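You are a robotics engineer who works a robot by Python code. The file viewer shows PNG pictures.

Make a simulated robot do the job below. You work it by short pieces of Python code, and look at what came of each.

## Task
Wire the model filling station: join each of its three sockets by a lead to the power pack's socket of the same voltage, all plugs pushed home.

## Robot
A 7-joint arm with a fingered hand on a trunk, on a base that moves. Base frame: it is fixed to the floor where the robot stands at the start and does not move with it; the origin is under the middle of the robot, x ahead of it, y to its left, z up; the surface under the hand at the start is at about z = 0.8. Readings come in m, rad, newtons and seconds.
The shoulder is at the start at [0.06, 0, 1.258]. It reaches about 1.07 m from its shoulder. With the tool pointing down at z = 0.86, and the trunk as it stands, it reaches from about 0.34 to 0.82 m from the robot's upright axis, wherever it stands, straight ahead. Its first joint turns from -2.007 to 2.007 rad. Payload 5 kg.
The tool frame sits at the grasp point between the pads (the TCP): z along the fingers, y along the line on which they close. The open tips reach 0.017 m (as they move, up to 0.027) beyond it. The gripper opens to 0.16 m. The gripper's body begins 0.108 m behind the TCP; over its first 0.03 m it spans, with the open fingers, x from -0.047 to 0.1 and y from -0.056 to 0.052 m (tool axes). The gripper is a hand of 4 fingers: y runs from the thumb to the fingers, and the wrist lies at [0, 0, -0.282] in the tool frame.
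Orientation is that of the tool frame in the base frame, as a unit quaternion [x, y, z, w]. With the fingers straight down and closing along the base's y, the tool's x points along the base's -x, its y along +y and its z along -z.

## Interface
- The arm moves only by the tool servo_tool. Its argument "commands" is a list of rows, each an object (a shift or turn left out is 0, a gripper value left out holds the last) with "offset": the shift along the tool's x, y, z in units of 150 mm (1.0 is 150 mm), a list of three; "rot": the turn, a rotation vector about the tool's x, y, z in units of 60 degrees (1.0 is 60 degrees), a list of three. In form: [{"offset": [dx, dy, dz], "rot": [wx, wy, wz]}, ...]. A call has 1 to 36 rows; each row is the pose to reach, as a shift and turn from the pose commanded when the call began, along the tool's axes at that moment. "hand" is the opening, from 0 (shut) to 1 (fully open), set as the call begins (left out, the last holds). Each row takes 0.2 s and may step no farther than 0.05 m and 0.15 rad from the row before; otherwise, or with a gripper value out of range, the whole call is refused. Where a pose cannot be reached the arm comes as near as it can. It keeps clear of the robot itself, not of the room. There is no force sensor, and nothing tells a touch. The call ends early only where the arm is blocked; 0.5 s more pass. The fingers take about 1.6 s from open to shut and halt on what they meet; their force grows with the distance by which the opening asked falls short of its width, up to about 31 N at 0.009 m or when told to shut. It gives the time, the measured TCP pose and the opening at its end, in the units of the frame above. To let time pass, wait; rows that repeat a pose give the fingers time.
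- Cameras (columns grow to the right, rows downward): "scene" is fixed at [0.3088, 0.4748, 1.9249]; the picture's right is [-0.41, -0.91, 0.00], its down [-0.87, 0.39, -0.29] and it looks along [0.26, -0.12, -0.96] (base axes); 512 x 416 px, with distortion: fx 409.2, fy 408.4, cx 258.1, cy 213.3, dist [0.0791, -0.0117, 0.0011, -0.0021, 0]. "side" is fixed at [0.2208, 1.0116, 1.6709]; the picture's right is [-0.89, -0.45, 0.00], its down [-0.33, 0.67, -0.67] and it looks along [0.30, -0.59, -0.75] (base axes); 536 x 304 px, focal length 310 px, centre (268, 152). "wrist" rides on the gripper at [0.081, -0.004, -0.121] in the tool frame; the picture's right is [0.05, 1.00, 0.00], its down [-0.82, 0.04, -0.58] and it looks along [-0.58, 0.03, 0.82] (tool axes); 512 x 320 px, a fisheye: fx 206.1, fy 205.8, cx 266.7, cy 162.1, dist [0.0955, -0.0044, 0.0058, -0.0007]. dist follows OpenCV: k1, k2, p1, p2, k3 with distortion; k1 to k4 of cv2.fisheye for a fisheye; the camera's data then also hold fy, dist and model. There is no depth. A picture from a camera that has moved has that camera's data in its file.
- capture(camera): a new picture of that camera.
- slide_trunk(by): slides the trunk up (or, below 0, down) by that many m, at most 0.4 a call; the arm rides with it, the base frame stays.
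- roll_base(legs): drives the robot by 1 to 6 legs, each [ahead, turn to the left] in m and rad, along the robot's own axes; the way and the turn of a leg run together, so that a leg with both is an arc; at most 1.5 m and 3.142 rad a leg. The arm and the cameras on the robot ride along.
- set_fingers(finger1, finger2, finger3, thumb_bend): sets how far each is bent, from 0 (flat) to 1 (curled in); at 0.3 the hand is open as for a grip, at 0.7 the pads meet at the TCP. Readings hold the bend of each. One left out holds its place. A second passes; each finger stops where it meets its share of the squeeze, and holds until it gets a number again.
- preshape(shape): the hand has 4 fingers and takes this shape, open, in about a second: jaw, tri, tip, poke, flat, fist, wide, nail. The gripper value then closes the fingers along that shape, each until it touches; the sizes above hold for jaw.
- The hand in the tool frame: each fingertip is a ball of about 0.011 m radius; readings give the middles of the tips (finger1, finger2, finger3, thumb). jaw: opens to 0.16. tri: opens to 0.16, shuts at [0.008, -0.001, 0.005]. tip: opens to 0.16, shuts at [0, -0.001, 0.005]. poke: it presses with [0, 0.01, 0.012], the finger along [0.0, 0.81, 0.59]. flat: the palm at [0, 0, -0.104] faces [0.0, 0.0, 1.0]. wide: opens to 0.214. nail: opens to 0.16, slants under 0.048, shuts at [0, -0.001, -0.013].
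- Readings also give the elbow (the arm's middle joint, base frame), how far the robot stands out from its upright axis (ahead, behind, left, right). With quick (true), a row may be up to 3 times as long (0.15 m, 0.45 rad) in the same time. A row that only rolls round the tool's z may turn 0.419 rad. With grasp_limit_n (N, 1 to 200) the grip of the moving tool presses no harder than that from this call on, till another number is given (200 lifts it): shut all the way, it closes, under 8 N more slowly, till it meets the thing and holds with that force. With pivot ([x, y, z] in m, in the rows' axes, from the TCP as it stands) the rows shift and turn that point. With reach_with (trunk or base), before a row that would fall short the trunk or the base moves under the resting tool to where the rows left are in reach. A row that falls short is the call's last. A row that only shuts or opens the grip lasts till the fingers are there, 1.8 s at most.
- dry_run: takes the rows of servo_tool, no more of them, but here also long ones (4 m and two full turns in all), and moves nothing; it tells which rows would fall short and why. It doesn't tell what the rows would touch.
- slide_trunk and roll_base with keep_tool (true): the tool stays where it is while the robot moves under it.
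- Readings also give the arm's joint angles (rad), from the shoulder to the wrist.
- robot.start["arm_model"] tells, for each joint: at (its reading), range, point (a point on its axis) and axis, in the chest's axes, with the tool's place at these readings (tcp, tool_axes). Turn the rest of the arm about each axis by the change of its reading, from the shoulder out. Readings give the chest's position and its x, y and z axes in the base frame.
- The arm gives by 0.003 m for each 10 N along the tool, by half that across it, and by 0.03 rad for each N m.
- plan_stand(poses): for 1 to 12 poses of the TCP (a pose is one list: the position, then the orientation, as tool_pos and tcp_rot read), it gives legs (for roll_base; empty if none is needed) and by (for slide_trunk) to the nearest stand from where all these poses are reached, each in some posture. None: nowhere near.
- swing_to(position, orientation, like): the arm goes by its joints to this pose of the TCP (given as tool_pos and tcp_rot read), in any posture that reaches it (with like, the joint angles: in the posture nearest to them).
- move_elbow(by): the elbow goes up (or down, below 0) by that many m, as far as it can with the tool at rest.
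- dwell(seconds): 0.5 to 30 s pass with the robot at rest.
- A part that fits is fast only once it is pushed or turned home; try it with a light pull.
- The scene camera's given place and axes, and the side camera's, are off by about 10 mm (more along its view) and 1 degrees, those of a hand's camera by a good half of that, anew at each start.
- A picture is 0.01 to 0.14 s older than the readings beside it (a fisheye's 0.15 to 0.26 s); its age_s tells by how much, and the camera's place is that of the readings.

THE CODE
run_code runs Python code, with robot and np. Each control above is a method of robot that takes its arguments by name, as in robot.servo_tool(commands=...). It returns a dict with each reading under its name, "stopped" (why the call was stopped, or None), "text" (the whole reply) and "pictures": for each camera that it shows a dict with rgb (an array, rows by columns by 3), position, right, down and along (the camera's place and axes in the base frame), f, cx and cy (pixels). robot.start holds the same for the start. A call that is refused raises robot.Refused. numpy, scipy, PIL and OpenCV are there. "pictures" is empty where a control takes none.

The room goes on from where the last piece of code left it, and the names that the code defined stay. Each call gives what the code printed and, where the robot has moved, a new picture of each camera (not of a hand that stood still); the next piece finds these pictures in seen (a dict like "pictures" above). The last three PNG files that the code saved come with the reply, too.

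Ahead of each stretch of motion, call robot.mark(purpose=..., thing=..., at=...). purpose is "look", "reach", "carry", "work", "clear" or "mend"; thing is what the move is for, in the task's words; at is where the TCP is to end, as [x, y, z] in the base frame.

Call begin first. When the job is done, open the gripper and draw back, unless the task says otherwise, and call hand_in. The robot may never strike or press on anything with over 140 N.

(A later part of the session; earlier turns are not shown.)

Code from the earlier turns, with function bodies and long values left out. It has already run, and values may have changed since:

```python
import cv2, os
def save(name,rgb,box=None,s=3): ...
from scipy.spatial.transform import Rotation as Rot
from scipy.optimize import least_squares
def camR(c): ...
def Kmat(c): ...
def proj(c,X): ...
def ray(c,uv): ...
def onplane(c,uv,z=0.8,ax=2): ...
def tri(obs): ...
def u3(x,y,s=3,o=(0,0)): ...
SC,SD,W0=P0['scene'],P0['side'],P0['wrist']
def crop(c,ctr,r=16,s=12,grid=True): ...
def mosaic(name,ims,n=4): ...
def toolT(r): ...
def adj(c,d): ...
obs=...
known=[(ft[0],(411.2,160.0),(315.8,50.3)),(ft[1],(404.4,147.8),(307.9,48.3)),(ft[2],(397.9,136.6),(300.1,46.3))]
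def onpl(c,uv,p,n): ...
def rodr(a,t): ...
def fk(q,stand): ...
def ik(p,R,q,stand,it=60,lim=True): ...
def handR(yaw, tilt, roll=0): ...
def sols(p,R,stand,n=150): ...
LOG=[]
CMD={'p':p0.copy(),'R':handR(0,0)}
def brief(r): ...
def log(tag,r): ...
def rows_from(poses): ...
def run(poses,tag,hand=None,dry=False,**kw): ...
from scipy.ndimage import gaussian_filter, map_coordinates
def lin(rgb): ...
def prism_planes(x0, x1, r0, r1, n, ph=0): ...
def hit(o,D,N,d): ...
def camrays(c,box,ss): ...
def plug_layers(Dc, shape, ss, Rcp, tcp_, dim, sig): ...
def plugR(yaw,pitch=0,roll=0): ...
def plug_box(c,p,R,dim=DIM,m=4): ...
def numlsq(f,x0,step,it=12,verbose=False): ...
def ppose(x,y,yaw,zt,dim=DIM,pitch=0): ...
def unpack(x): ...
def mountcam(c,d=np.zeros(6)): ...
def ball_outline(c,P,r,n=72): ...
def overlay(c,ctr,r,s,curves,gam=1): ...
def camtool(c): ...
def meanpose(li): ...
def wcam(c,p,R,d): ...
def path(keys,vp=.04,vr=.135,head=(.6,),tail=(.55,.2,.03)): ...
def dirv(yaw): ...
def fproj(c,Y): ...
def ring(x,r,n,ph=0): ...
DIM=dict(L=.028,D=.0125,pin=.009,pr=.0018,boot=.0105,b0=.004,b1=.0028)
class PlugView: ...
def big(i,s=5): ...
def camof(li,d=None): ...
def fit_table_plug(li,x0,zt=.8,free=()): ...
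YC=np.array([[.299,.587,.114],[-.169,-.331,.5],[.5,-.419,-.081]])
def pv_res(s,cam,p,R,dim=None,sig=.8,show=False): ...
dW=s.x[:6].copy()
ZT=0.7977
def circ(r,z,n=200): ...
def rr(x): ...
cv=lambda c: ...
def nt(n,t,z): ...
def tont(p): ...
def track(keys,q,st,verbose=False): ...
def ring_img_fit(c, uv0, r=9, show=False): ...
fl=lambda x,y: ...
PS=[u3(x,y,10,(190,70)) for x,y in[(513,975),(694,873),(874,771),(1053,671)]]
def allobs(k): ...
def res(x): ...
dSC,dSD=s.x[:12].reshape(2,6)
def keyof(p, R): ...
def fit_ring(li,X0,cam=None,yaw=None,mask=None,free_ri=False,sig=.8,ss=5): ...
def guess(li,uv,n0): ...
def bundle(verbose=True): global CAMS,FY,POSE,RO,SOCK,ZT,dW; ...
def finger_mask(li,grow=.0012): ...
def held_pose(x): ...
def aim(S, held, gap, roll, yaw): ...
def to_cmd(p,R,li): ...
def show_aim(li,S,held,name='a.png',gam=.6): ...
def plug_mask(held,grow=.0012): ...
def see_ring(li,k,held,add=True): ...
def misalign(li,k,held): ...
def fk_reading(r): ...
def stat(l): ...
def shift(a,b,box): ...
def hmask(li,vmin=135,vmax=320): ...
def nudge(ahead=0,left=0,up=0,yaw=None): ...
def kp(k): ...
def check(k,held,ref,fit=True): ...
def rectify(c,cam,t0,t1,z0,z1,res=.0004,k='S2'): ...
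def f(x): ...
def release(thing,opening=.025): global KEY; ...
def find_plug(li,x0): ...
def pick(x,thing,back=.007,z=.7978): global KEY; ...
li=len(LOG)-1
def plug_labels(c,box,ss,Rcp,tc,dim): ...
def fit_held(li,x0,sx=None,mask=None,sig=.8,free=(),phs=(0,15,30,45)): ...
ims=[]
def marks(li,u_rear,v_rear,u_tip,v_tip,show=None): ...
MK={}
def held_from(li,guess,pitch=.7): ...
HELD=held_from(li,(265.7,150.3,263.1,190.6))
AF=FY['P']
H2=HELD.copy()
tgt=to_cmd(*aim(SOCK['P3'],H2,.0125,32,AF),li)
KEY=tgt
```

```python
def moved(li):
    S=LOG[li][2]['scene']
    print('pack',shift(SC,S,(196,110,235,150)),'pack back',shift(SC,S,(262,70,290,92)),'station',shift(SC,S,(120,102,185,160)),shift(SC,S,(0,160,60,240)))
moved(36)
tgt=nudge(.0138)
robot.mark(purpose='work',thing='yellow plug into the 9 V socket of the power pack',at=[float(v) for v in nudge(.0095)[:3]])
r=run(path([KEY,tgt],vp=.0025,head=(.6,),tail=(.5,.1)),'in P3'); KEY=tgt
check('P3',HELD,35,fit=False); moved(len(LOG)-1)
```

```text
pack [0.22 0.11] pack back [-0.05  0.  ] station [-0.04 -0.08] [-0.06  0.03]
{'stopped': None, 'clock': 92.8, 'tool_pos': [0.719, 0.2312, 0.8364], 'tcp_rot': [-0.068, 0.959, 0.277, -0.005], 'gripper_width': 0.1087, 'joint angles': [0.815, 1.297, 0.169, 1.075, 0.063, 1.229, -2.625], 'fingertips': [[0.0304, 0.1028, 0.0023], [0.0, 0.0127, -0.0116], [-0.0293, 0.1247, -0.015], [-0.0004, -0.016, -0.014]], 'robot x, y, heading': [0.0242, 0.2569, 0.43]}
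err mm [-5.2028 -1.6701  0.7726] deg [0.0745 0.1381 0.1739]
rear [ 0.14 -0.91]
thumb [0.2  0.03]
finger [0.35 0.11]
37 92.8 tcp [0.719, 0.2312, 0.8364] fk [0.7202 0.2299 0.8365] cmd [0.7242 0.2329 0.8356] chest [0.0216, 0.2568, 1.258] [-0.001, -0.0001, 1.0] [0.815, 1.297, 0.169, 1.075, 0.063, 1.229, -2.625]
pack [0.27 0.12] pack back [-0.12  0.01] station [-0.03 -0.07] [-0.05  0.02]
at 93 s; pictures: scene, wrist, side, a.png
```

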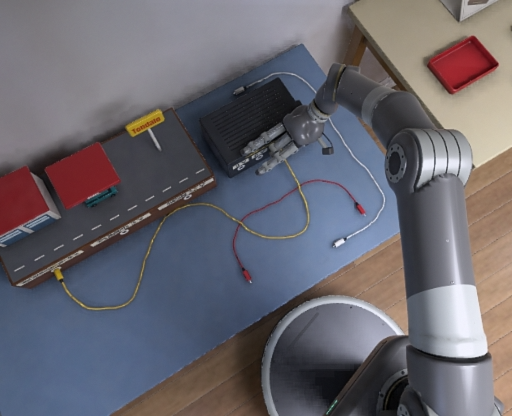

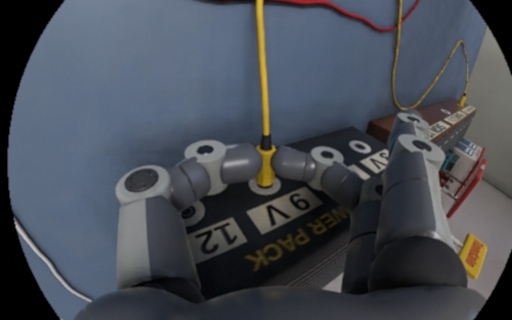

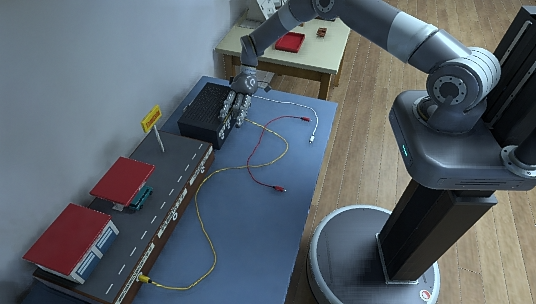

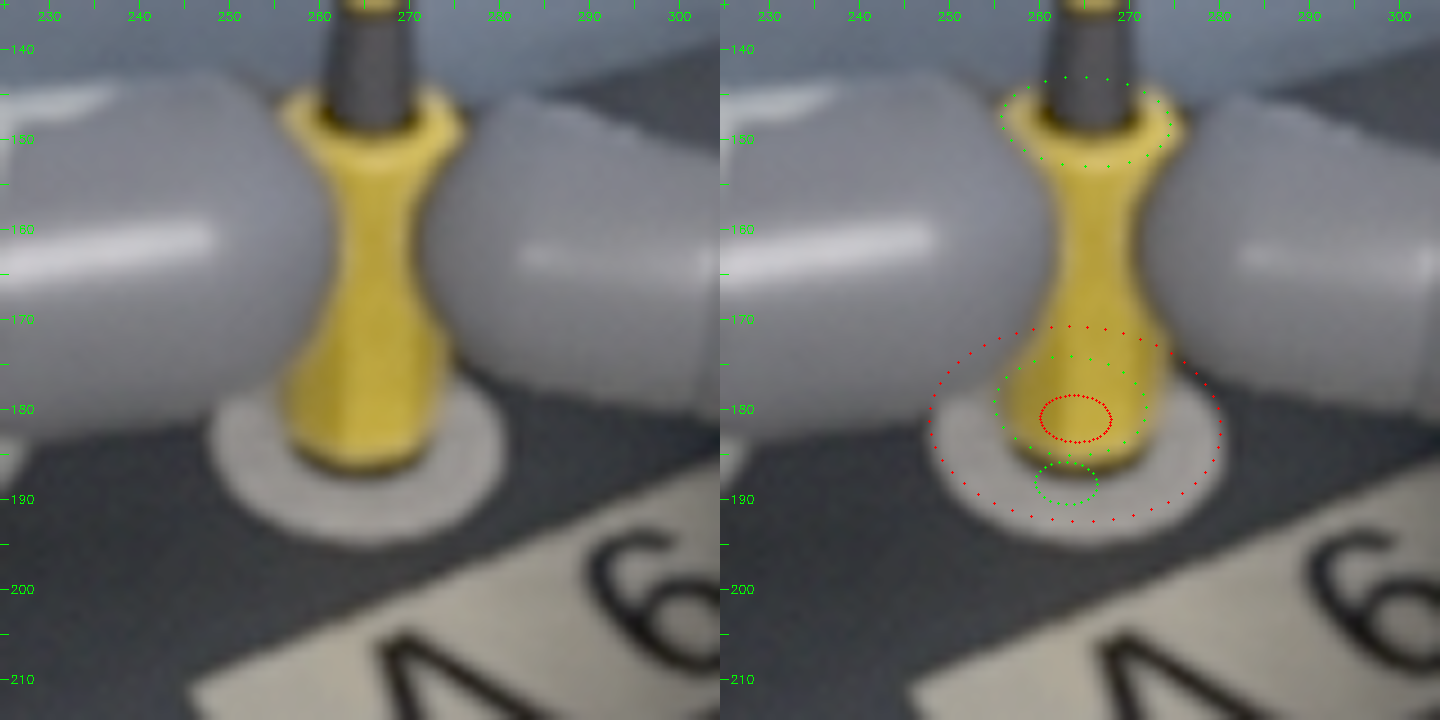

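```python
tgt=nudge(.0025)
r=run([kp(nudge(.0015)),kp(nudge(.0024)),kp(tgt)],'in P3 b'); KEY=tgt
check('P3',HELD,35,fit=False); moved(len(LOG)-1)
def profile(li,u):
    g=lin(LOG[li][2]['wrist']['rgb'])@YC.T; v=np.arange(170,200); print(li,'Y ',g[170:200,u-1:u+2,0].mean(1).round().astype(int)); print(li,'Cb',g[170:200,u-1:u+2,1].mean(1).round().astype(int))
profile(26,267); profile(37,265); profile(len(LOG)-1,265)
```

```text
{'stopped': None, 'clock': 93.5, 'tool_pos': [0.7191, 0.2312, 0.8362], 'tcp_rot': [-0.068, 0.959, 0.277, -0.005], 'gripper_width': 0.1086, 'joint angles': [0.813, 1.3, 0.169, 1.07, 0.061, 1.232, -2.623], 'fingertips': [[0.0304, 0.1028, 0.0023], [0.0, 0.0127, -0.0116], [-0.0293, 0.1247, -0.015], [-0.0004, -0.016, -0.014]], 'robot x, y, heading': [0.0242, 0.2569, 0.428]}
err mm [-7.5797 -2.0095  0.5726] deg [0.0745 0.1381 0.1739]
rear [ 0.28 -1.01]
thumb [0.26 0.05]
finger [0.48 0.03]
38 93.5 tcp [0.7191, 0.2312, 0.8362] fk [0.7209 0.2304 0.8369] cmd [0.7267 0.2332 0.8356] chest [0.0216, 0.2565, 1.2585] [-0.0015, -0.0002, 1.0] [0.813, 1.3, 0.169, 1.07, 0.061, 1.232, -2.623]
pack [0.23 0.12] pack back [-0.09  0.02] station [-0.04 -0.07] [-0.06  0.02]
26 Y  [64 64 63 62 62 60 54 41 50 61 64 63 65 62 36 17 17 18 19 19 31 54 73 80 82 84 83 84 89 90]
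26 Cb [-32 -31 -31 -30 -30 -27 -22 -14  -8  -4  -3  -3  -3  -4  -5  -6  -7  -8  -8  -8  -7  -7  -6  -6  -6  -6  -7  -7  -7  -7]
37 Y  [117 116 117 118 119 121 121 121 121 124 126 127 128 130 129 112  70  36  56  90 103 107 111 110  89  56  29  24  25  26]
37 Cb [-53 -53 -53 -53 -53 -54 -54 -54 -54 -55 -56 -56 -57 -56 -51 -40 -24 -11  -4  -3  -3  -4  -4  -4  -3  -1   0   0   0   0]
38 Y  [116 115 115 116 117 117 118 117 119 124 127 128 128 129 127 108  78  75  96 103 104 108 100  63  28  23  25  26  26  25]
38 Cb [-52 -52 -52 -52 -53 -53 -53 -53 -54 -55 -56 -56 -57 -56 -51 -39 -23 -11  -5  -4  -4  -3  -3  -2  -1  -1   0   0   0  -1]
at 94 s; pictures: scene, wrist, side, a.png
```

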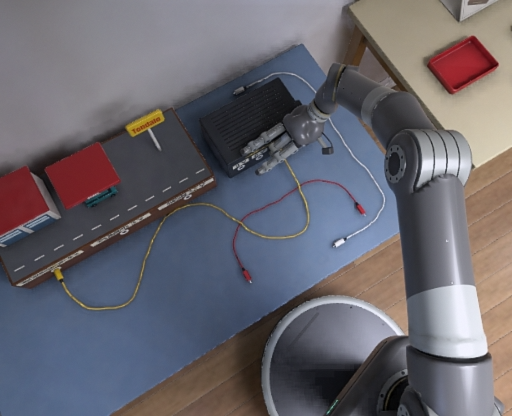

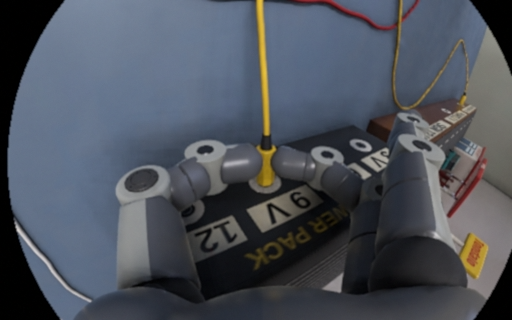

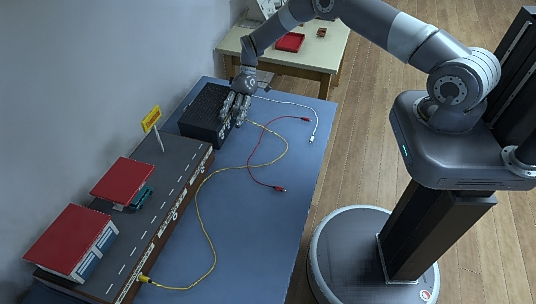

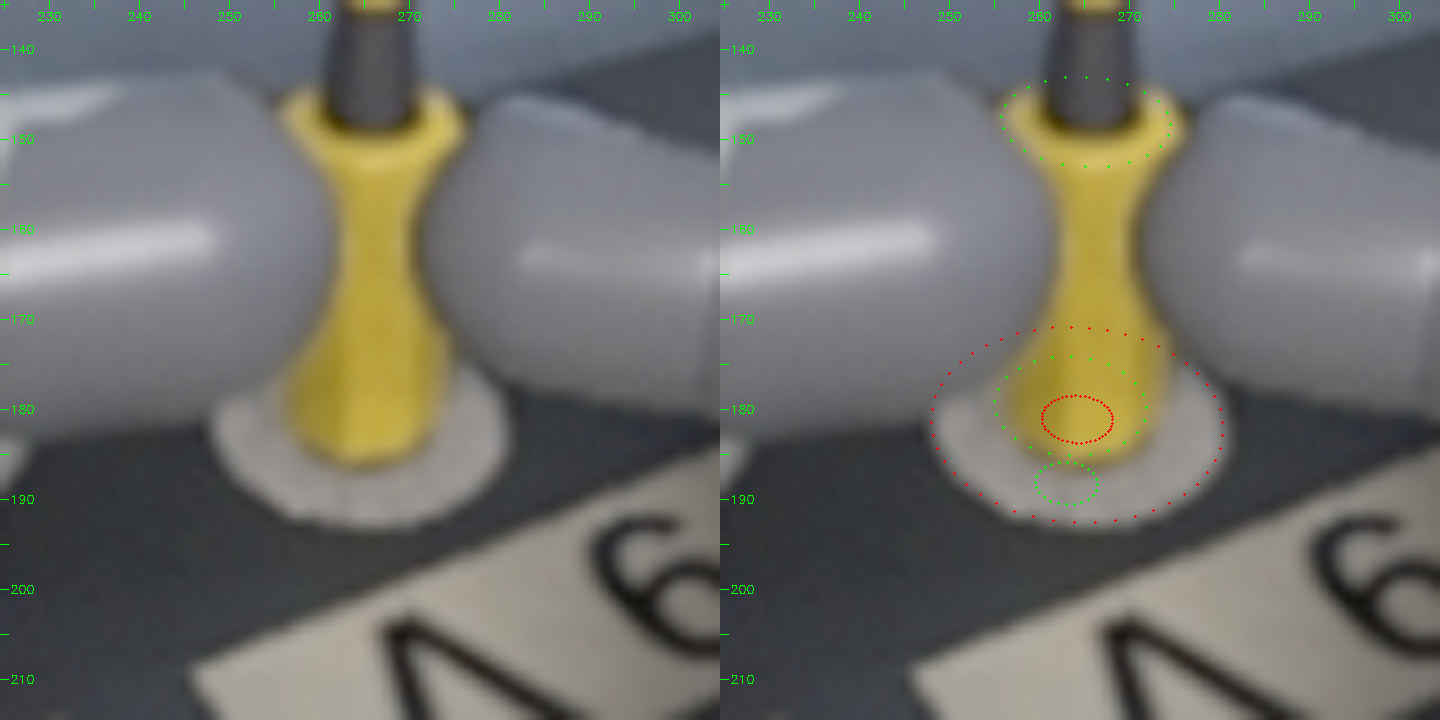

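```python
def pull_test(thing,k,ref,by=.0035):
    global KEY
    e=(CMD['p']-meanpose(len(LOG)-1)[0])@dirv(AF); tgt=nudge(-(e+by)); prev=len(LOG)-1
    robot.mark(purpose='work',thing='light pull on '+thing,at=[float(v) for v in tgt[:3]])
    r=run(path([KEY,tgt],vp=.003,head=(),tail=(.5,.15,.02)),'pull '+k); KEY=tgt
    check(k,HELD,ref,fit=False); print('letters',shift(LOG[prev][2]['wrist'],LOG[-1][2]['wrist'],(240,198,310,230)))
pull_test('the yellow plug in the power pack','P3',35)
profile(len(LOG)-1,265)
```

```text
{'stopped': None, 'clock': 95.0, 'tool_pos': [0.7183, 0.2326, 0.8364], 'tcp_rot': [-0.067, 0.959, 0.277, -0.003], 'gripper_width': 0.1087, 'joint angles': [0.82, 1.285, 0.173, 1.098, 0.068, 1.213, -2.623], 'fingertips': [[0.0304, 0.1028, 0.0023], [0.0, 0.0114, -0.0116], [-0.0293, 0.1247, -0.015], [-0.0004, -0.016, -0.014]], 'robot x, y, heading': [0.0244, 0.257, 0.43]}
err mm [2.5836 0.893  0.7726] deg [ 0.0894 -0.0499  0.0008]
rear [ 0.11 -0.1 ]
thumb [0.06 0.01]
finger [0.15 0.12]
39 95.0 tcp [0.7183, 0.2326, 0.8364] fk [0.719  0.2306 0.836 ] cmd [0.7157 0.2317 0.8356] chest [0.0239, 0.2572, 1.2574] [0.0008, -0.0002, 1.0] [0.82, 1.285, 0.173, 1.098, 0.068, 1.213, -2.623]
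letters [-1.23 -0.36]
39 Y  [125 124 125 125 125 125 126 126 127 130 134 134 135 135 129 109  91  95 107 111 110 105  75  43  28  27  27  27  27  37]
39 Cb [-56 -56 -57 -57 -56 -56 -56 -56 -57 -58 -59 -59 -59 -58 -51 -38 -23 -12  -6  -5  -4  -3  -3  -2  -1  -1   0  -1  -2  -3]
at 95 s; pictures: scene, wrist, side, a.png
```

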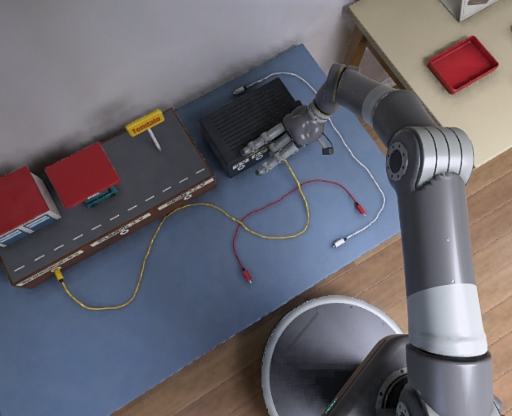

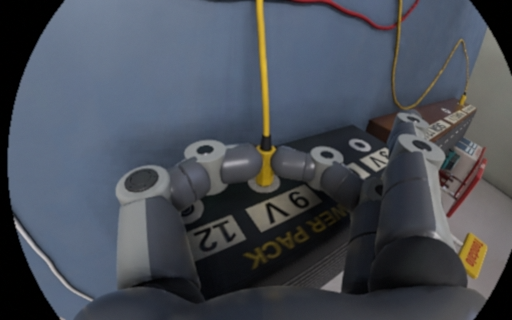

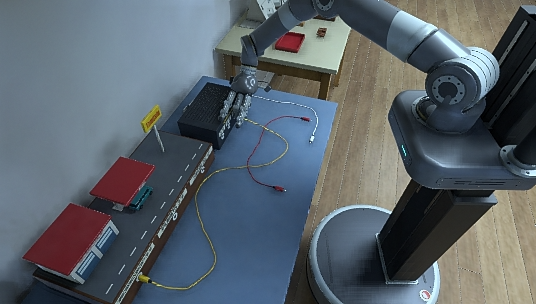

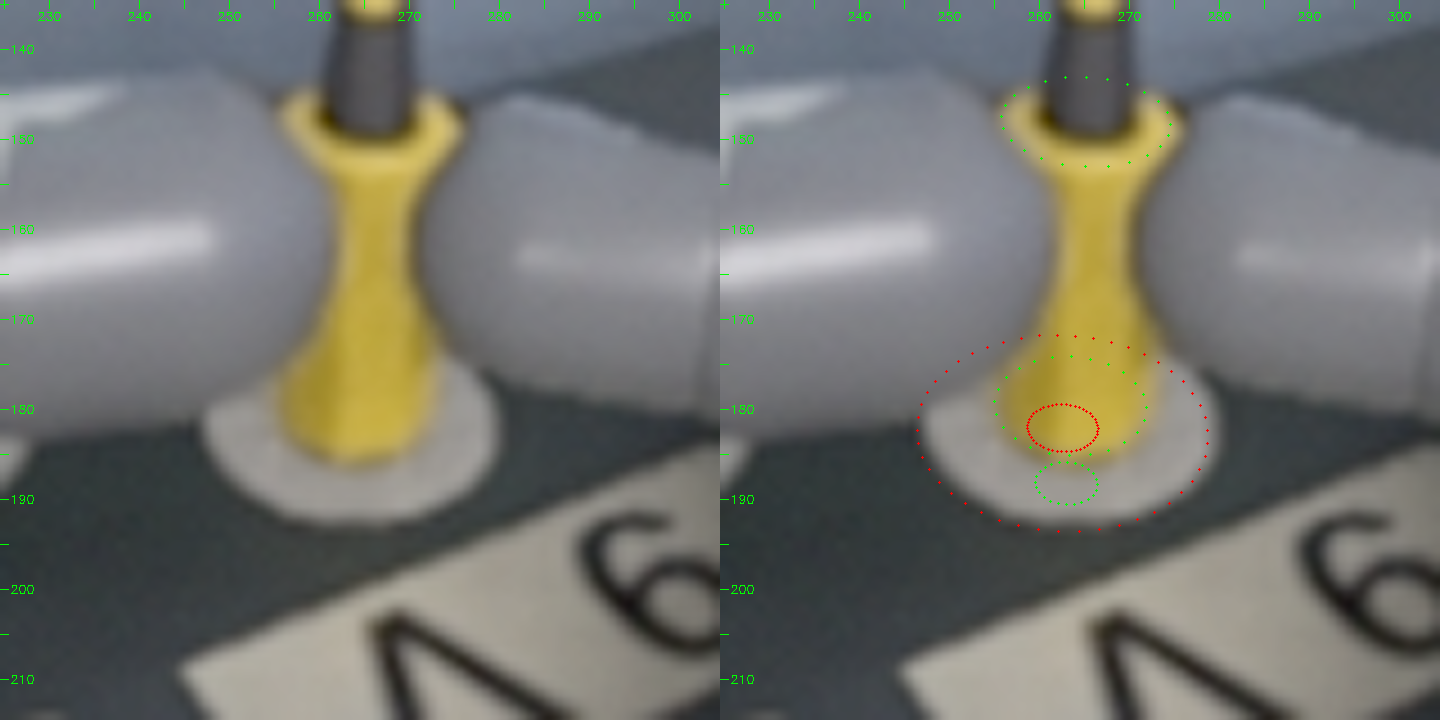

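```python
KPS=[([.4747,-.0396,.8047],obs['yR'][0]),([.4865,.0825,.8047],obs['rR'][0]),([.425,.180,.8047],obs['wN'][0]),([.4346,.6853,.8047],(164.7,315.3))]
KPS+=[(SOCK['P%d'%(i+1)],PS[i]) for i in range(4)]+[(SOCK[k],obs[k][0]) for k in('S1','S2','S3')]+[(P,a) for P,a,b in known]
def res(x):
    c=adj(SC,x); return np.r_[np.concatenate([proj(c,P)[0]-uv for P,uv in KPS])*2,x/np.array([.007,.007,.012,.012,.012,.012])]
s2=least_squares(res,dSC,x_scale=1e-3,loss='soft_l1'); print(s2.x,(s2.fun[:-6]/2).round(1)); dSC=s2.x; SCa=adj(SC,dSC)
S=LOG[-1][2]['scene']
for ctr in[(361,209),(339,242),(246,275),(239,90)]: print(shift(SC,S,(ctr[0]-10,ctr[1]-10,ctr[0]+10,ctr[1]+10)))
X=onplane(SCa,[(246.5,275.1),(242.8,268.6),(250.6,281.7)],ZT+.0065); print(X,np.degrees(np.arctan2(*(X[2]-X[1])[[1,0]])))
xr=[X[0,0],X[0,1],np.degrees(np.arctan2(*(X[2]-X[1])[[1,0]]))]
R=handR(*KEY[3:]); k0=nudge(.003); k1=list(np.r_[np.array(k0[:3])-R[:,2]*.03-dirv(AF)*.012,k0[3:]])
yw=xr[2]%360; g=np.r_[xr[:2],0]-dirv(yw)*.006
for y2,ya,yb in((yw,45,130),(yw-360,-30,-115)):
    ps=path([KEY,k1,[*nt(.66,.16,.93),ya,0,15],[*nt(.56,.31,.92),yb,0,0],[g[0],g[1],.835,y2,0,0]],head=(.3,.6)); run(ps,'',dry=True)
```

```text
[ 0.0068 -0.005   0.0081 -0.0258 -0.0083 -0.0116] [-0.2  0.  -0.3  0.3 -0.1  0.3 -0.1 -0.6 -1.4  0.1 -1.4  0.1 -1.5  0.2 -1.6  0.1  0.8  0.5  0.3  0.1  0.4 -0.4  0.7 -0.2  0.5 -0.   0.5 -0.7]
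[ 0.   -0.13]
[ 0.07 -0.11]
[-0.4  -0.15]
[ 0.06 -0.09]
[[0.4437 0.449  0.8048]
 [0.4638 0.4514 0.8048]
 [0.4231 0.4457 0.8048]] -172.07455444556422
29 would fall short: row 21, 22, 23, 24, 25, 26, 27, 28, 29 (row 21: joint 7 at its end (1 is at the shoulder); short by 0.008 m and 0.07 rad; another posture of the arm reaches the last pose; with reach_with the robot looks for a place from which the rows are in reach)
fingertips at the last pose, as now bent (base frame): [[0.493, 0.352, 0.833], [0.451, 0.439, 0.847], [0.437, 0.322, 0.85], [0.447, 0.465, 0.849]]
29 every row is in reach
fingertips at the last pose, as now bent (base frame): [[0.493, 0.352, 0.833], [0.451, 0.439, 0.847], [0.437, 0.322, 0.85], [0.447, 0.465, 0.849]]
at 95 s; pictures: scene, wrist, side
```

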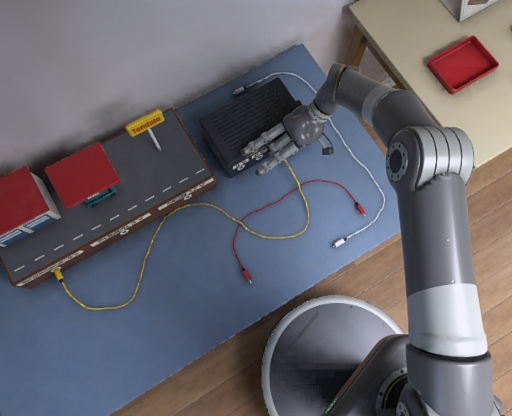

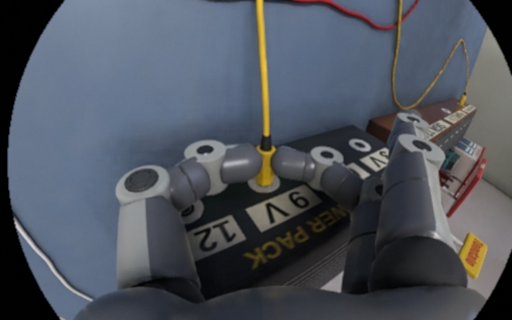

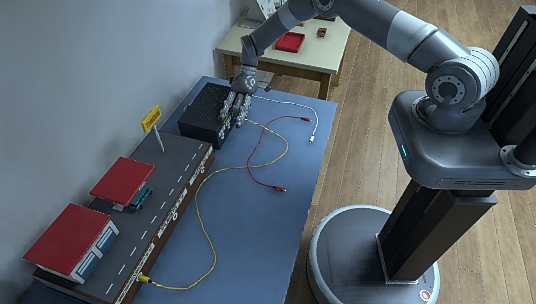

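```python
def hand_spheres(f3=(.126,-.0166),f1=(.10,.002),op=0.0):
    S=[]
    def chain(P,r0,r1):
        P=np.array(P)
        for a,b in zip(P[:-1],P[1:]):
            for u in np.linspace(0,1,5): S.append([*(a+(b-a)*u),r0+(r1-r0)*u])
    chain([[0,-.016-op,-.014],[0,-.04-op,-.02]],.013,.013); chain([[0,-.04-op,-.02],[0,-.063-op/2,-.055],[0,-.036,-.11]],.014,.015)
    chain([[0,.012+op,-.012],[0,.036+op,-.019],[0,.06+op/2,-.05],[0,.035,-.11]],.0115,.0125)
    for x,f in((-.03,f3),(.03,f1)): chain([[x,*f],[x,f[0]-.018,f[1]-.024],[x,.073,-.065],[x,.035,-.11]],.012,.0125)
    S+=[[0,-.0355,-.1275,.0295],[.02,.02,-.135,.03],[-.02,.02,-.135,.03],[.085,0,-.125,.022],[-.065,0,-.165,.02],[0,0,-.2,.04],[0,0,-.28,.055]]
    return np.array(S)
BOXES={'pack':([.767,.028,.79],[.92,.293,.899]),'station':([.764,.325,.79],[1.02,.895,.884]),'buildings':([.83,.5,.88],[1.02,.9,.985]),'sign':([.89,.37,.88],[.91,.48,1.02]),'table':([.39,-.14,.7],[1.04,1.3,.798])}
def plugbox(k): c=tont(SOCK[k]); return ([c[0]-.042,c[1]-.007,c[2]-.007],[c[0],c[1]+.007,c[2]+.007])
def clearance(ps,HS=None,plugs=()):
    HS=hand_spheres() if HS is None else HS; B=dict(BOXES); B.update({k:plugbox(k) for k in plugs}); out={}
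    for k,(lo,hi) in B.items():
        d=[]
        for p,R in ps:
            X=tont(p+HS[:,:3]@R.T); d.append((np.linalg.norm(np.maximum(0,np.maximum(np.array(lo)-X,X-np.array(hi))),axis=1)-HS[:,3]).min())
        out[k]=(round(min(d)*1e3,1),int(np.argmin(d)))
    print(out)
tgt=[g[0],g[1],.835,yw-360,0,0]
k1=release('yellow plug in the 9 V socket')
ps=path([KEY,k1,[*nt(.66,.16,.93),-30,0,15],[*nt(.56,.31,.92),-115,0,0],tgt],head=(.3,.6)); clearance(ps,hand_spheres(op=.009),['P3','S3'])
robot.mark(purpose='reach',thing='red lead, left plug',at=[float(g[0]),float(g[1]),0.798])
r=run(ps,'above rL'); KEY=tgt
li=len(LOG)-1; DIM.update(D=.0138,L=.028,ph=0)
x,im=find_plug(li,xr); mosaic('a.png',[big(im,8)],1)
```

```text
{'stopped': None, 'clock': 95.9, 'tool_pos': [0.7183, 0.2322, 0.8376], 'tcp_rot': [-0.067, 0.958, 0.277, -0.004], 'gripper_width': 0.0142, 'joint angles': [0.819, 1.288, 0.173, 1.093, 0.066, 1.22, -2.623], 'fingertips': [[0.0298, 0.1052, 0.0005], [0.0002, 0.0178, -0.0108], [-0.0293, 0.1247, -0.015], [-0.0005, -0.0224, -0.0125]], 'robot x, y, heading': [0.0241, 0.2568, 0.43]}
err mm [-0.3886  0.0856  1.9726] deg [0.1135 0.0604 0.0402]
{'pack': (np.float64(13.6), 0), 'station': (np.float64(81.6), 13), 'buildings': (np.float64(228.9), 22), 'sign': (np.float64(177.2), 0), 'table': (np.float64(23.0), 28), 'P3': (np.float64(9.6), 0), 'S3': (np.float64(391.4), 28)}
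{'stopped': None, 'clock': 102.0, 'tool_pos': [0.4501, 0.4506, 0.835], 'tcp_rot': [0.998, 0.07, -0.001, 0.001], 'gripper_width': 0.0248, 'joint angles': [-0.618, 0.974, -0.667, 2.173, 1.216, 0.635, 0.548], 'fingertips': [[0.03, 0.1254, -0.0146], [0.0005, 0.0229, -0.0111], [-0.0292, 0.1243, -0.0138], [0.0, -0.0245, -0.0138]], 'robot x, y, heading': [0.0242, 0.2569, 0.43]}
err mm [0.4685 0.8149 0.    ] deg [-0.1222  0.1064  0.0989]
plug [   0.4458    0.4518 -173.8999] [0.5016 0.3889] 4.3
at 102 s; pictures: scene, wrist, side, a.png
```

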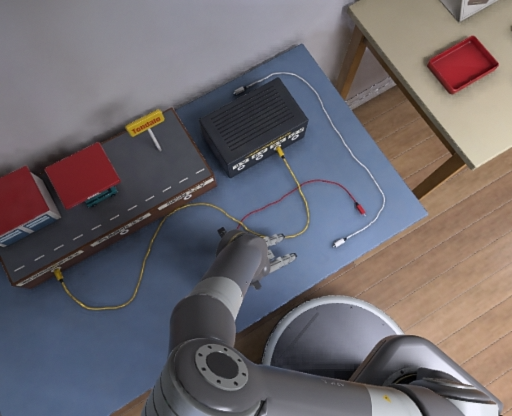

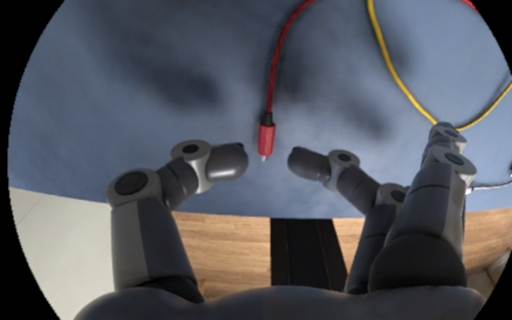

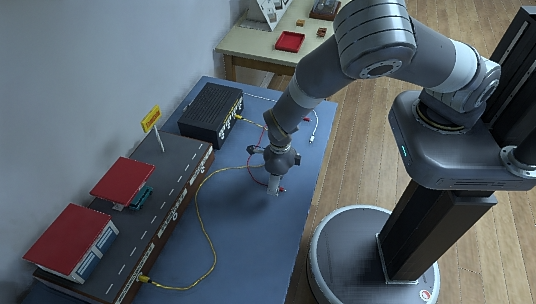

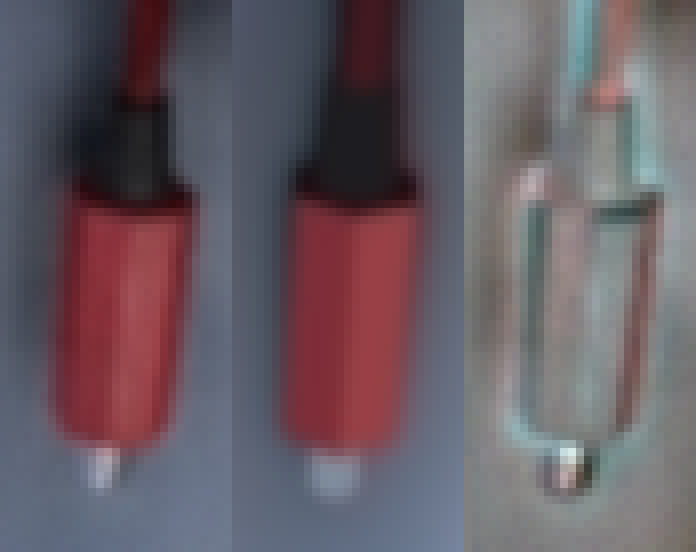

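```python
def carry(k,vias,roll,thing,plugs,gap=.04,go=True):
    global KEY,AF,HELD
    AF=FY[k[0]]; HELD=np.array([-.021,-.001,-.0033,0,.7])
    p,R=aim(SOCK[k],HELD,gap,roll,AF); tgt=keyof(p+[0,0,.001],R)
    lift=[]
    for dz in(.001,.005,.013,.022): lift.append(list(np.r_[np.array(KEY[:3])+[0,0,dz],KEY[3:]]))
    up=list(lift[-1]); up[2]+=.025; up[3]+=np.sign(vias[0][3]-up[3])*4
    ps=[kp(q) for q in lift]+path([lift[-1],up]+vias+[tgt],head=(.35,.7))
    clearance(ps[4:],hand_spheres(f3=(.096,.0045)),plugs); d_=run(ps,'',dry=True)
    assert 'every row is in reach' in d_['text']
    if not go: return
    robot.mark(purpose='carry',thing=thing,at=[float(v) for v in SOCK[k]-dirv(AF)*.033])
    r=run(ps,'before '+k,grasp_limit_n=31); KEY=tgt
    r=robot.set_fingers(finger3=0.0); brief(r); print(r['bend']); P=log('before %s f3'%k,r)
    save('b.png',P['wrist']['rgb'][::-1,::-1],s=3); show_aim(len(LOG)-1,SOCK[k],HELD)
pick(x,'red lead, left plug',back=.006)
A=LOG[-2][2]['wrist']; B=LOG[-1][2]['wrist']
mosaic('c.png',[overlay(A,(265,165),40,9,[],.6),overlay(B,(265,165),40,9,[],.6)],2)
vias=[[*nt(.55,.39,.895),-115,0,0],[*nt(.625,.41,.895),-40,0,14]]
carry('S1',vias,30,'red plug to the right-hand socket of the station',['P3','S3'],go=False)
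```

```text
{'stopped': None, 'clock': 103.0, 'tool_pos': [0.4512, 0.4511, 0.7988], 'tcp_rot': [0.999, 0.055, -0.003, 0.0], 'gripper_width': 0.0253, 'joint angles': [-0.574, 1.054, -0.609, 2.128, 1.319, 0.609, 0.511], 'fingertips': [[0.03, 0.1254, -0.0146], [0.0002, 0.0223, -0.0126], [-0.0292, 0.1243, -0.0138], [0.0, -0.0245, -0.0138]], 'robot x, y, heading': [0.0242, 0.2569, 0.43]}
err mm [-0.5186 -0.6464  1.    ] deg [-0.0183  0.3431  0.2024]
{'stopped': None, 'clock': 103.7, 'tool_pos': [0.4516, 0.4512, 0.7989], 'tcp_rot': [0.999, 0.055, -0.002, 0.0], 'gripper_width': 0.0138, 'joint angles': [-0.572, 1.052, -0.609, 2.128, 1.323, 0.607, 0.51], 'fingertips': [[0.03, 0.1254, -0.0146], [0.0, 0.0158, -0.0112], [-0.0292, 0.1243, -0.0138], [0.0003, -0.0201, -0.0123]], 'robot x, y, heading': [0.0243, 0.2569, 0.43]}
err mm [-0.1186 -0.5464  1.1   ] deg [-0.0122  0.2287  0.2024]
{'pack': (np.float64(51.3), 27), 'station': (np.float64(19.2), 27), 'buildings': (np.float64(85.2), 27), 'sign': (np.float64(110.3), 27), 'table': (np.float64(18.9), 0), 'P3': (np.float64(177.8), 27), 'S3': (np.float64(277.9), 23)}
32 would fall short: row 31, 32 (row 31: the arm would meet the robot's body; short by 0.0 m and 0.157 rad; another posture of the arm reaches the last pose; with reach_with the robot looks for a place from which the rows are in reach)
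fingertips at the last pose, as now bent (base frame): [[0.598, 0.605, 0.912], [0.639, 0.516, 0.854], [0.658, 0.611, 0.912], [0.643, 0.486, 0.839]]
Traceback (most recent call last):
  File "code63", line 21, in <module>
    carry('S1',vias,30,'red plug to the right-hand socket of the station',['P3','S3'],go=False)
    ~~~~~^^^^^^^^^^^^^^^^^^^^^^^^^^^^^^^^^^^^^^^^^^^^^^^^^^^^^^^^^^^^^^^^^^^^^^^^^^^^^^^^^^^^^^
  File "code63", line 11, in carry
    assert 'every row is in reach' in d_['text']
           ^^^^^^^^^^^^^^^^^^^^^^^^^^^^^^^^^^^^^
AssertionError
at 104 s; pictures: scene, wrist, side, c.png
```

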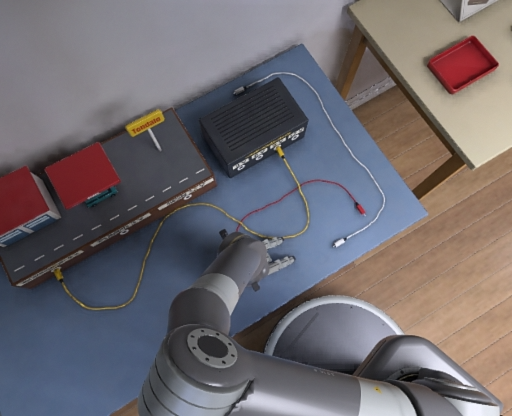

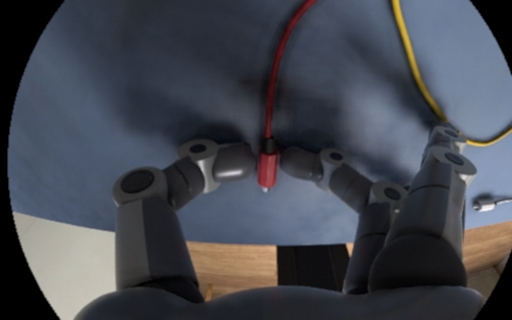

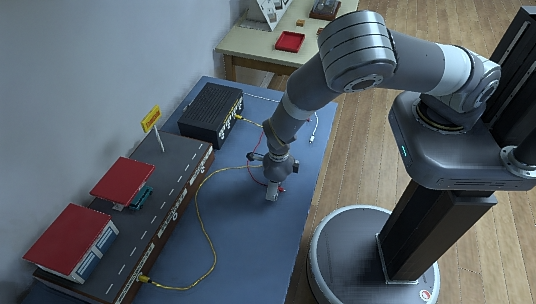

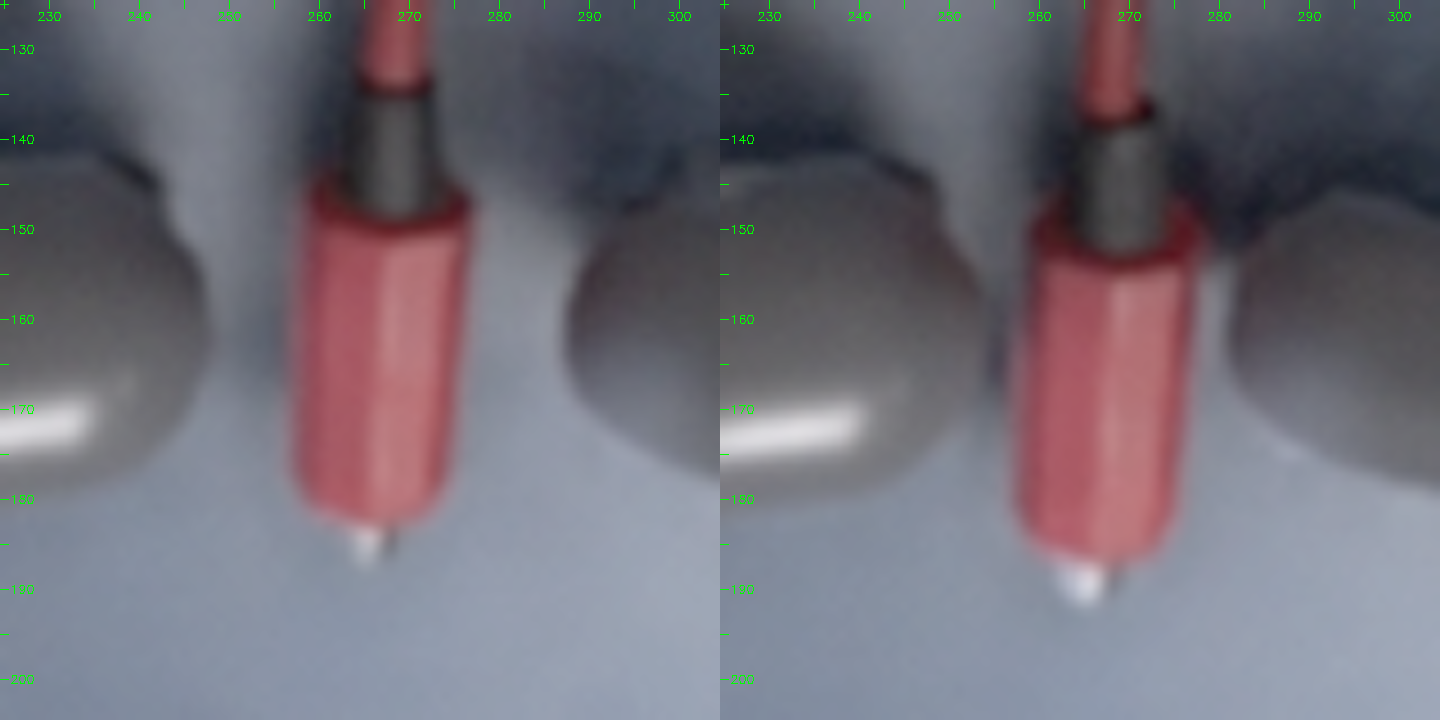

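```python
print(LOG[-1][1]['elbow'],LOG[-1][1]['chest position'])
def mkcarry(k,vias,roll,gap=.04,**kw):
    global AF,HELD
    AF=FY[k[0]]; HELD=np.array([-.021,-.001,-.0033,0,.7])
    p,R=aim(SOCK[k],HELD,gap,roll,AF); tgt=keyof(p+[0,0,.001],R)
    lift=[list(np.r_[np.array(KEY[:3])+[0,0,dz],KEY[3:]]) for dz in(.001,.005,.013,.022)]
    up=list(lift[-1]); up[2]+=.025; up[3]+=np.sign(vias[0][3]-up[3])*4
    return [kp(q) for q in lift]+path([lift[-1],up]+vias+[tgt],head=(.35,.7),**kw),tgt
def dry(ps,**kw):
    t=robot.dry_run(commands=rows_from(ps),**kw)['text']; print(len(ps),t.split('\n')[0][:330]); return 'every row is in reach' in t
for nm,v,ro in [('roll26',vias,26),('early roll',[[*nt(.55,.39,.895),-115,0,0],[*nt(.625,.41,.895),-40,0,28]],30),('late roll',[[*nt(.56,.39,.895),-115,0,0],[*nt(.66,.41,.895),-20,0,3]],30),
                ('higher',[[*nt(.55,.39,.93),-115,0,0],[*nt(.63,.41,.94),-40,0,14]],30),('left',[[*nt(.56,.42,.895),-115,0,0],[*nt(.63,.46,.895),-40,0,14]],30),('right',[[*nt(.56,.36,.895),-115,0,0],[*nt(.63,.36,.895),-40,0,14]],30)]:
    ps,tgt=mkcarry('S1',v,ro); print(nm,end=' '); dry(ps)
r=LOG[-1][1]; st=(*r['chest position'][:2],r['robot x, y, heading'][2],r['chest position'][2])
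ps,tgt=mkcarry('S1',vias,30); q=np.array(r['joint angles'])
for i,(p,R) in enumerate(ps):
    q,e=ik(p,R,q,st)
    if i%3==0 or i>27: print(i,q.round(2),round(e,4),fk(q,st)[3][3].round(2))
```

```text
[0.286, 0.5664, 1.4197] [0.0222, 0.2577, 1.2564]
roll26 32 would fall short: row 31, 32 (row 31: the arm would meet the robot's body; short by 0.0 m and 0.227 rad; another posture of the arm reaches the last pose; with reach_with the robot looks for a place from which the rows are in reach)
early roll 32 would fall short: row 31, 32 (row 31: the arm would meet the robot's body; short by 0.001 m and 0.157 rad; another posture of the arm reaches the last pose; with reach_with the robot looks for a place from which the rows are in reach)
late roll 33 would fall short: row 32, 33 (row 32: the arm would meet the robot's body; short by 0.0 m and 0.157 rad; another posture of the arm reaches the last pose; with reach_with the robot looks for a place from which the rows are in reach)
higher 32 would fall short: row 31, 32 (row 31: the arm would meet the robot's body; short by 0.0 m and 0.157 rad; another posture of the arm reaches the last pose; with reach_with the robot looks for a place from which the rows are in reach)
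left 32 would fall short: row 31, 32 (row 31: the arm would meet the robot's body; short by 0.0 m and 0.157 rad; another posture of the arm reaches the last pose; with reach_with the robot looks for a place from which the rows are in reach)
right 32 would fall short: row 31, 32 (row 31: the arm would meet the robot's body; short by 0.001 m and 0.157 rad; another posture of the arm reaches the last pose; with reach_with the robot looks for a place from which the rows are in reach)
0 [-0.57  1.05 -0.61  2.13  1.33  0.6   0.51] 0.0 [0.29 0.57 1.42]
3 [-0.6   1.01 -0.64  2.15  1.27  0.62  0.55] 0.0 [0.28 0.56 1.44]
6 [-0.62  0.89 -0.68  2.19  1.09  0.63  0.43] 0.0 [0.26 0.55 1.48]
9 [-0.58  0.83 -0.67  2.15  0.91  0.63  0.17] 0.0 [0.26 0.53 1.5 ]
12 [-0.5   0.8  -0.61  2.09  0.77  0.63 -0.1 ] 0.0 [0.27 0.51 1.5 ]
15 [-0.43  0.79 -0.52  2.05  0.67  0.56 -0.38] 0.0 [0.29 0.49 1.51]
18 [-0.3   0.75 -0.37  2.05  0.65  0.41 -0.69] 0.0 [0.3  0.46 1.52]
21 [-0.03  0.72 -0.11  2.05  0.62  0.27 -1.06] 0.0 [0.33 0.41 1.52]
24 [ 0.29  0.78  0.16  1.97  0.49  0.25 -1.45] 0.0 [0.37 0.33 1.5 ]
27 [ 0.53  0.98  0.36  1.77  0.28  0.41 -1.84] 0.0 [0.42 0.26 1.44]
28 [ 0.57  1.06  0.4   1.66  0.2   0.52 -1.97] 0.0 [0.43 0.25 1.41]
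29 [ 0.58  1.11  0.41  1.59  0.15  0.59 -2.04] 0.0 [0.44 0.24 1.4 ]
30 [ 0.59  1.13  0.42  1.57  0.13  0.62 -2.06] 0.0 [0.44 0.24 1.39]
31 [ 0.59  1.13  0.42  1.56  0.13  0.62 -2.07] 0.0 [0.44 0.24 1.39]
at 104 s; pictures: scene, wrist, side
```

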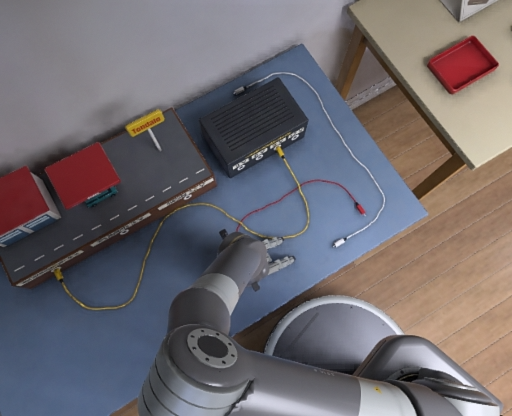

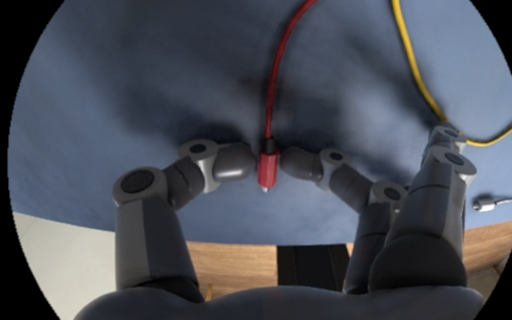

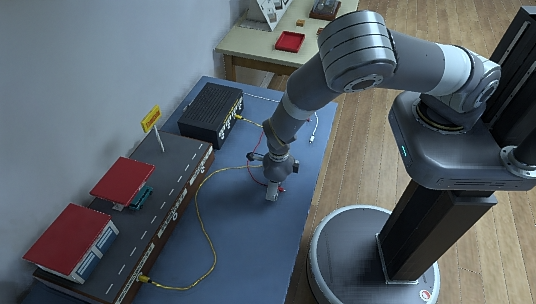

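```python
def rows_from(poses):
    out=[]; prev=np.zeros(3)
    for p,R in poses:
        v=Rot.from_matrix(CMD['R'].T@R).as_rotvec(); a=np.linalg.norm(v)
        if a>1e-6:
            w=v*(a-2*np.pi)/a
            if np.linalg.norm(w-prev)<np.linalg.norm(v-prev): v=w
        prev=v; out.append({'offset':list(map(float,CMD['R'].T@(np.array(p)-CMD['p'])/.15)),'rot':list(map(float,v/(np.pi/3)))})
    return out
ps,tgt=mkcarry('S1',vias,30); print(np.array([r_['rot'] for r_ in rows_from(ps)])[-5:]); dry(ps)
```

```text
[[-0.0721  0.6093 -2.7429]
 [-0.0421  0.7024 -2.839 ]
 [-0.021   0.7566 -2.8894]
 [-0.0125  0.7768 -2.9073]
 [-0.0111  0.7799 -2.91  ]]
32 every row is in reach
at 104 s; pictures: scene, wrist, side
```

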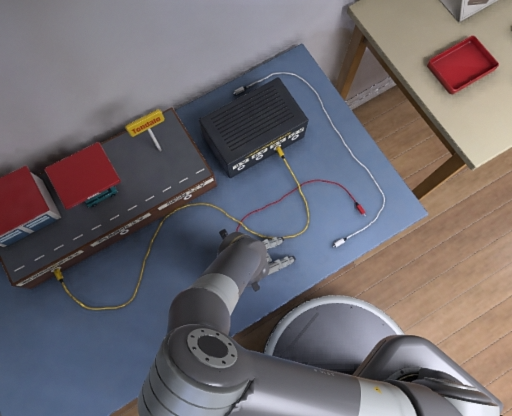

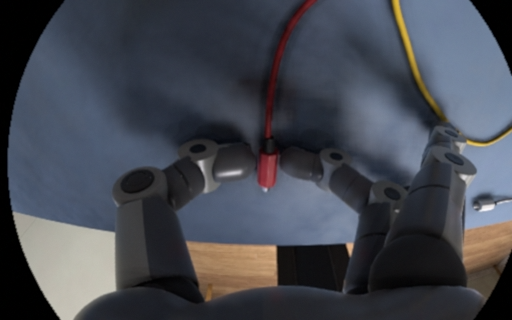

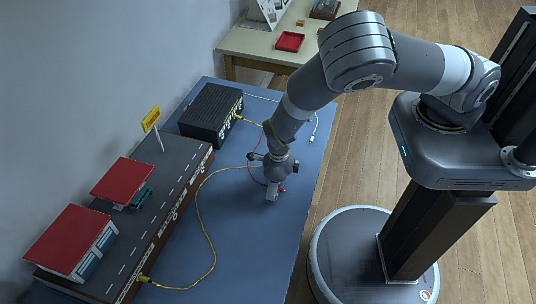

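```python
carry('S1',vias,30,'red plug to the right-hand socket of the station',['P3','S3'])
```

```text
{'pack': (np.float64(51.3), 27), 'station': (np.float64(19.2), 27), 'buildings': (np.float64(85.2), 27), 'sign': (np.float64(110.3), 27), 'table': (np.float64(18.9), 0), 'P3': (np.float64(177.8), 27), 'S3': (np.float64(277.9), 23)}
32 every row is in reach
fingertips at the last pose, as now bent (base frame): [[0.598, 0.605, 0.912], [0.639, 0.516, 0.854], [0.658, 0.611, 0.912], [0.643, 0.486, 0.839]]
{'stopped': None, 'clock': 110.7, 'tool_pos': [0.6406, 0.5089, 0.8375], 'tcp_rot': [-0.056, 0.964, 0.258, -0.006], 'gripper_width': 0.0054, 'joint angles': [0.581, 1.127, 0.41, 1.574, 0.157, 0.604, -2.082], 'fingertips': [[0.03, 0.0944, 0.0049], [0.0001, 0.0111, -0.0126], [-0.0297, 0.0953, 0.0041], [-0.0006, -0.0171, -0.0155]], 'robot x, y, heading': [0.0242, 0.2569, 0.43]}
err mm [0.3443 0.0729 0.517 ] deg [-0.046  -0.3955 -0.3417]
{'stopped': None, 'clock': 111.8, 'tool_pos': [0.6401, 0.5089, 0.8379], 'tcp_rot': [-0.058, 0.964, 0.259, -0.009], 'gripper_width': 0.1021, 'joint angles': [0.581, 1.131, 0.41, 1.567, 0.152, 0.618, -2.086], 'fingertips': [[0.03, 0.0944, 0.0049], [0.0001, 0.0111, -0.0126], [-0.03, 0.1265, -0.0156], [-0.0006, -0.0171, -0.0155]], 'robot x, y, heading': [0.0243, 0.2569, 0.43]}
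[0.27, 0.74, 0.0, 0.87]
at 112 s; pictures: scene, wrist, side, b.png, a.png
```

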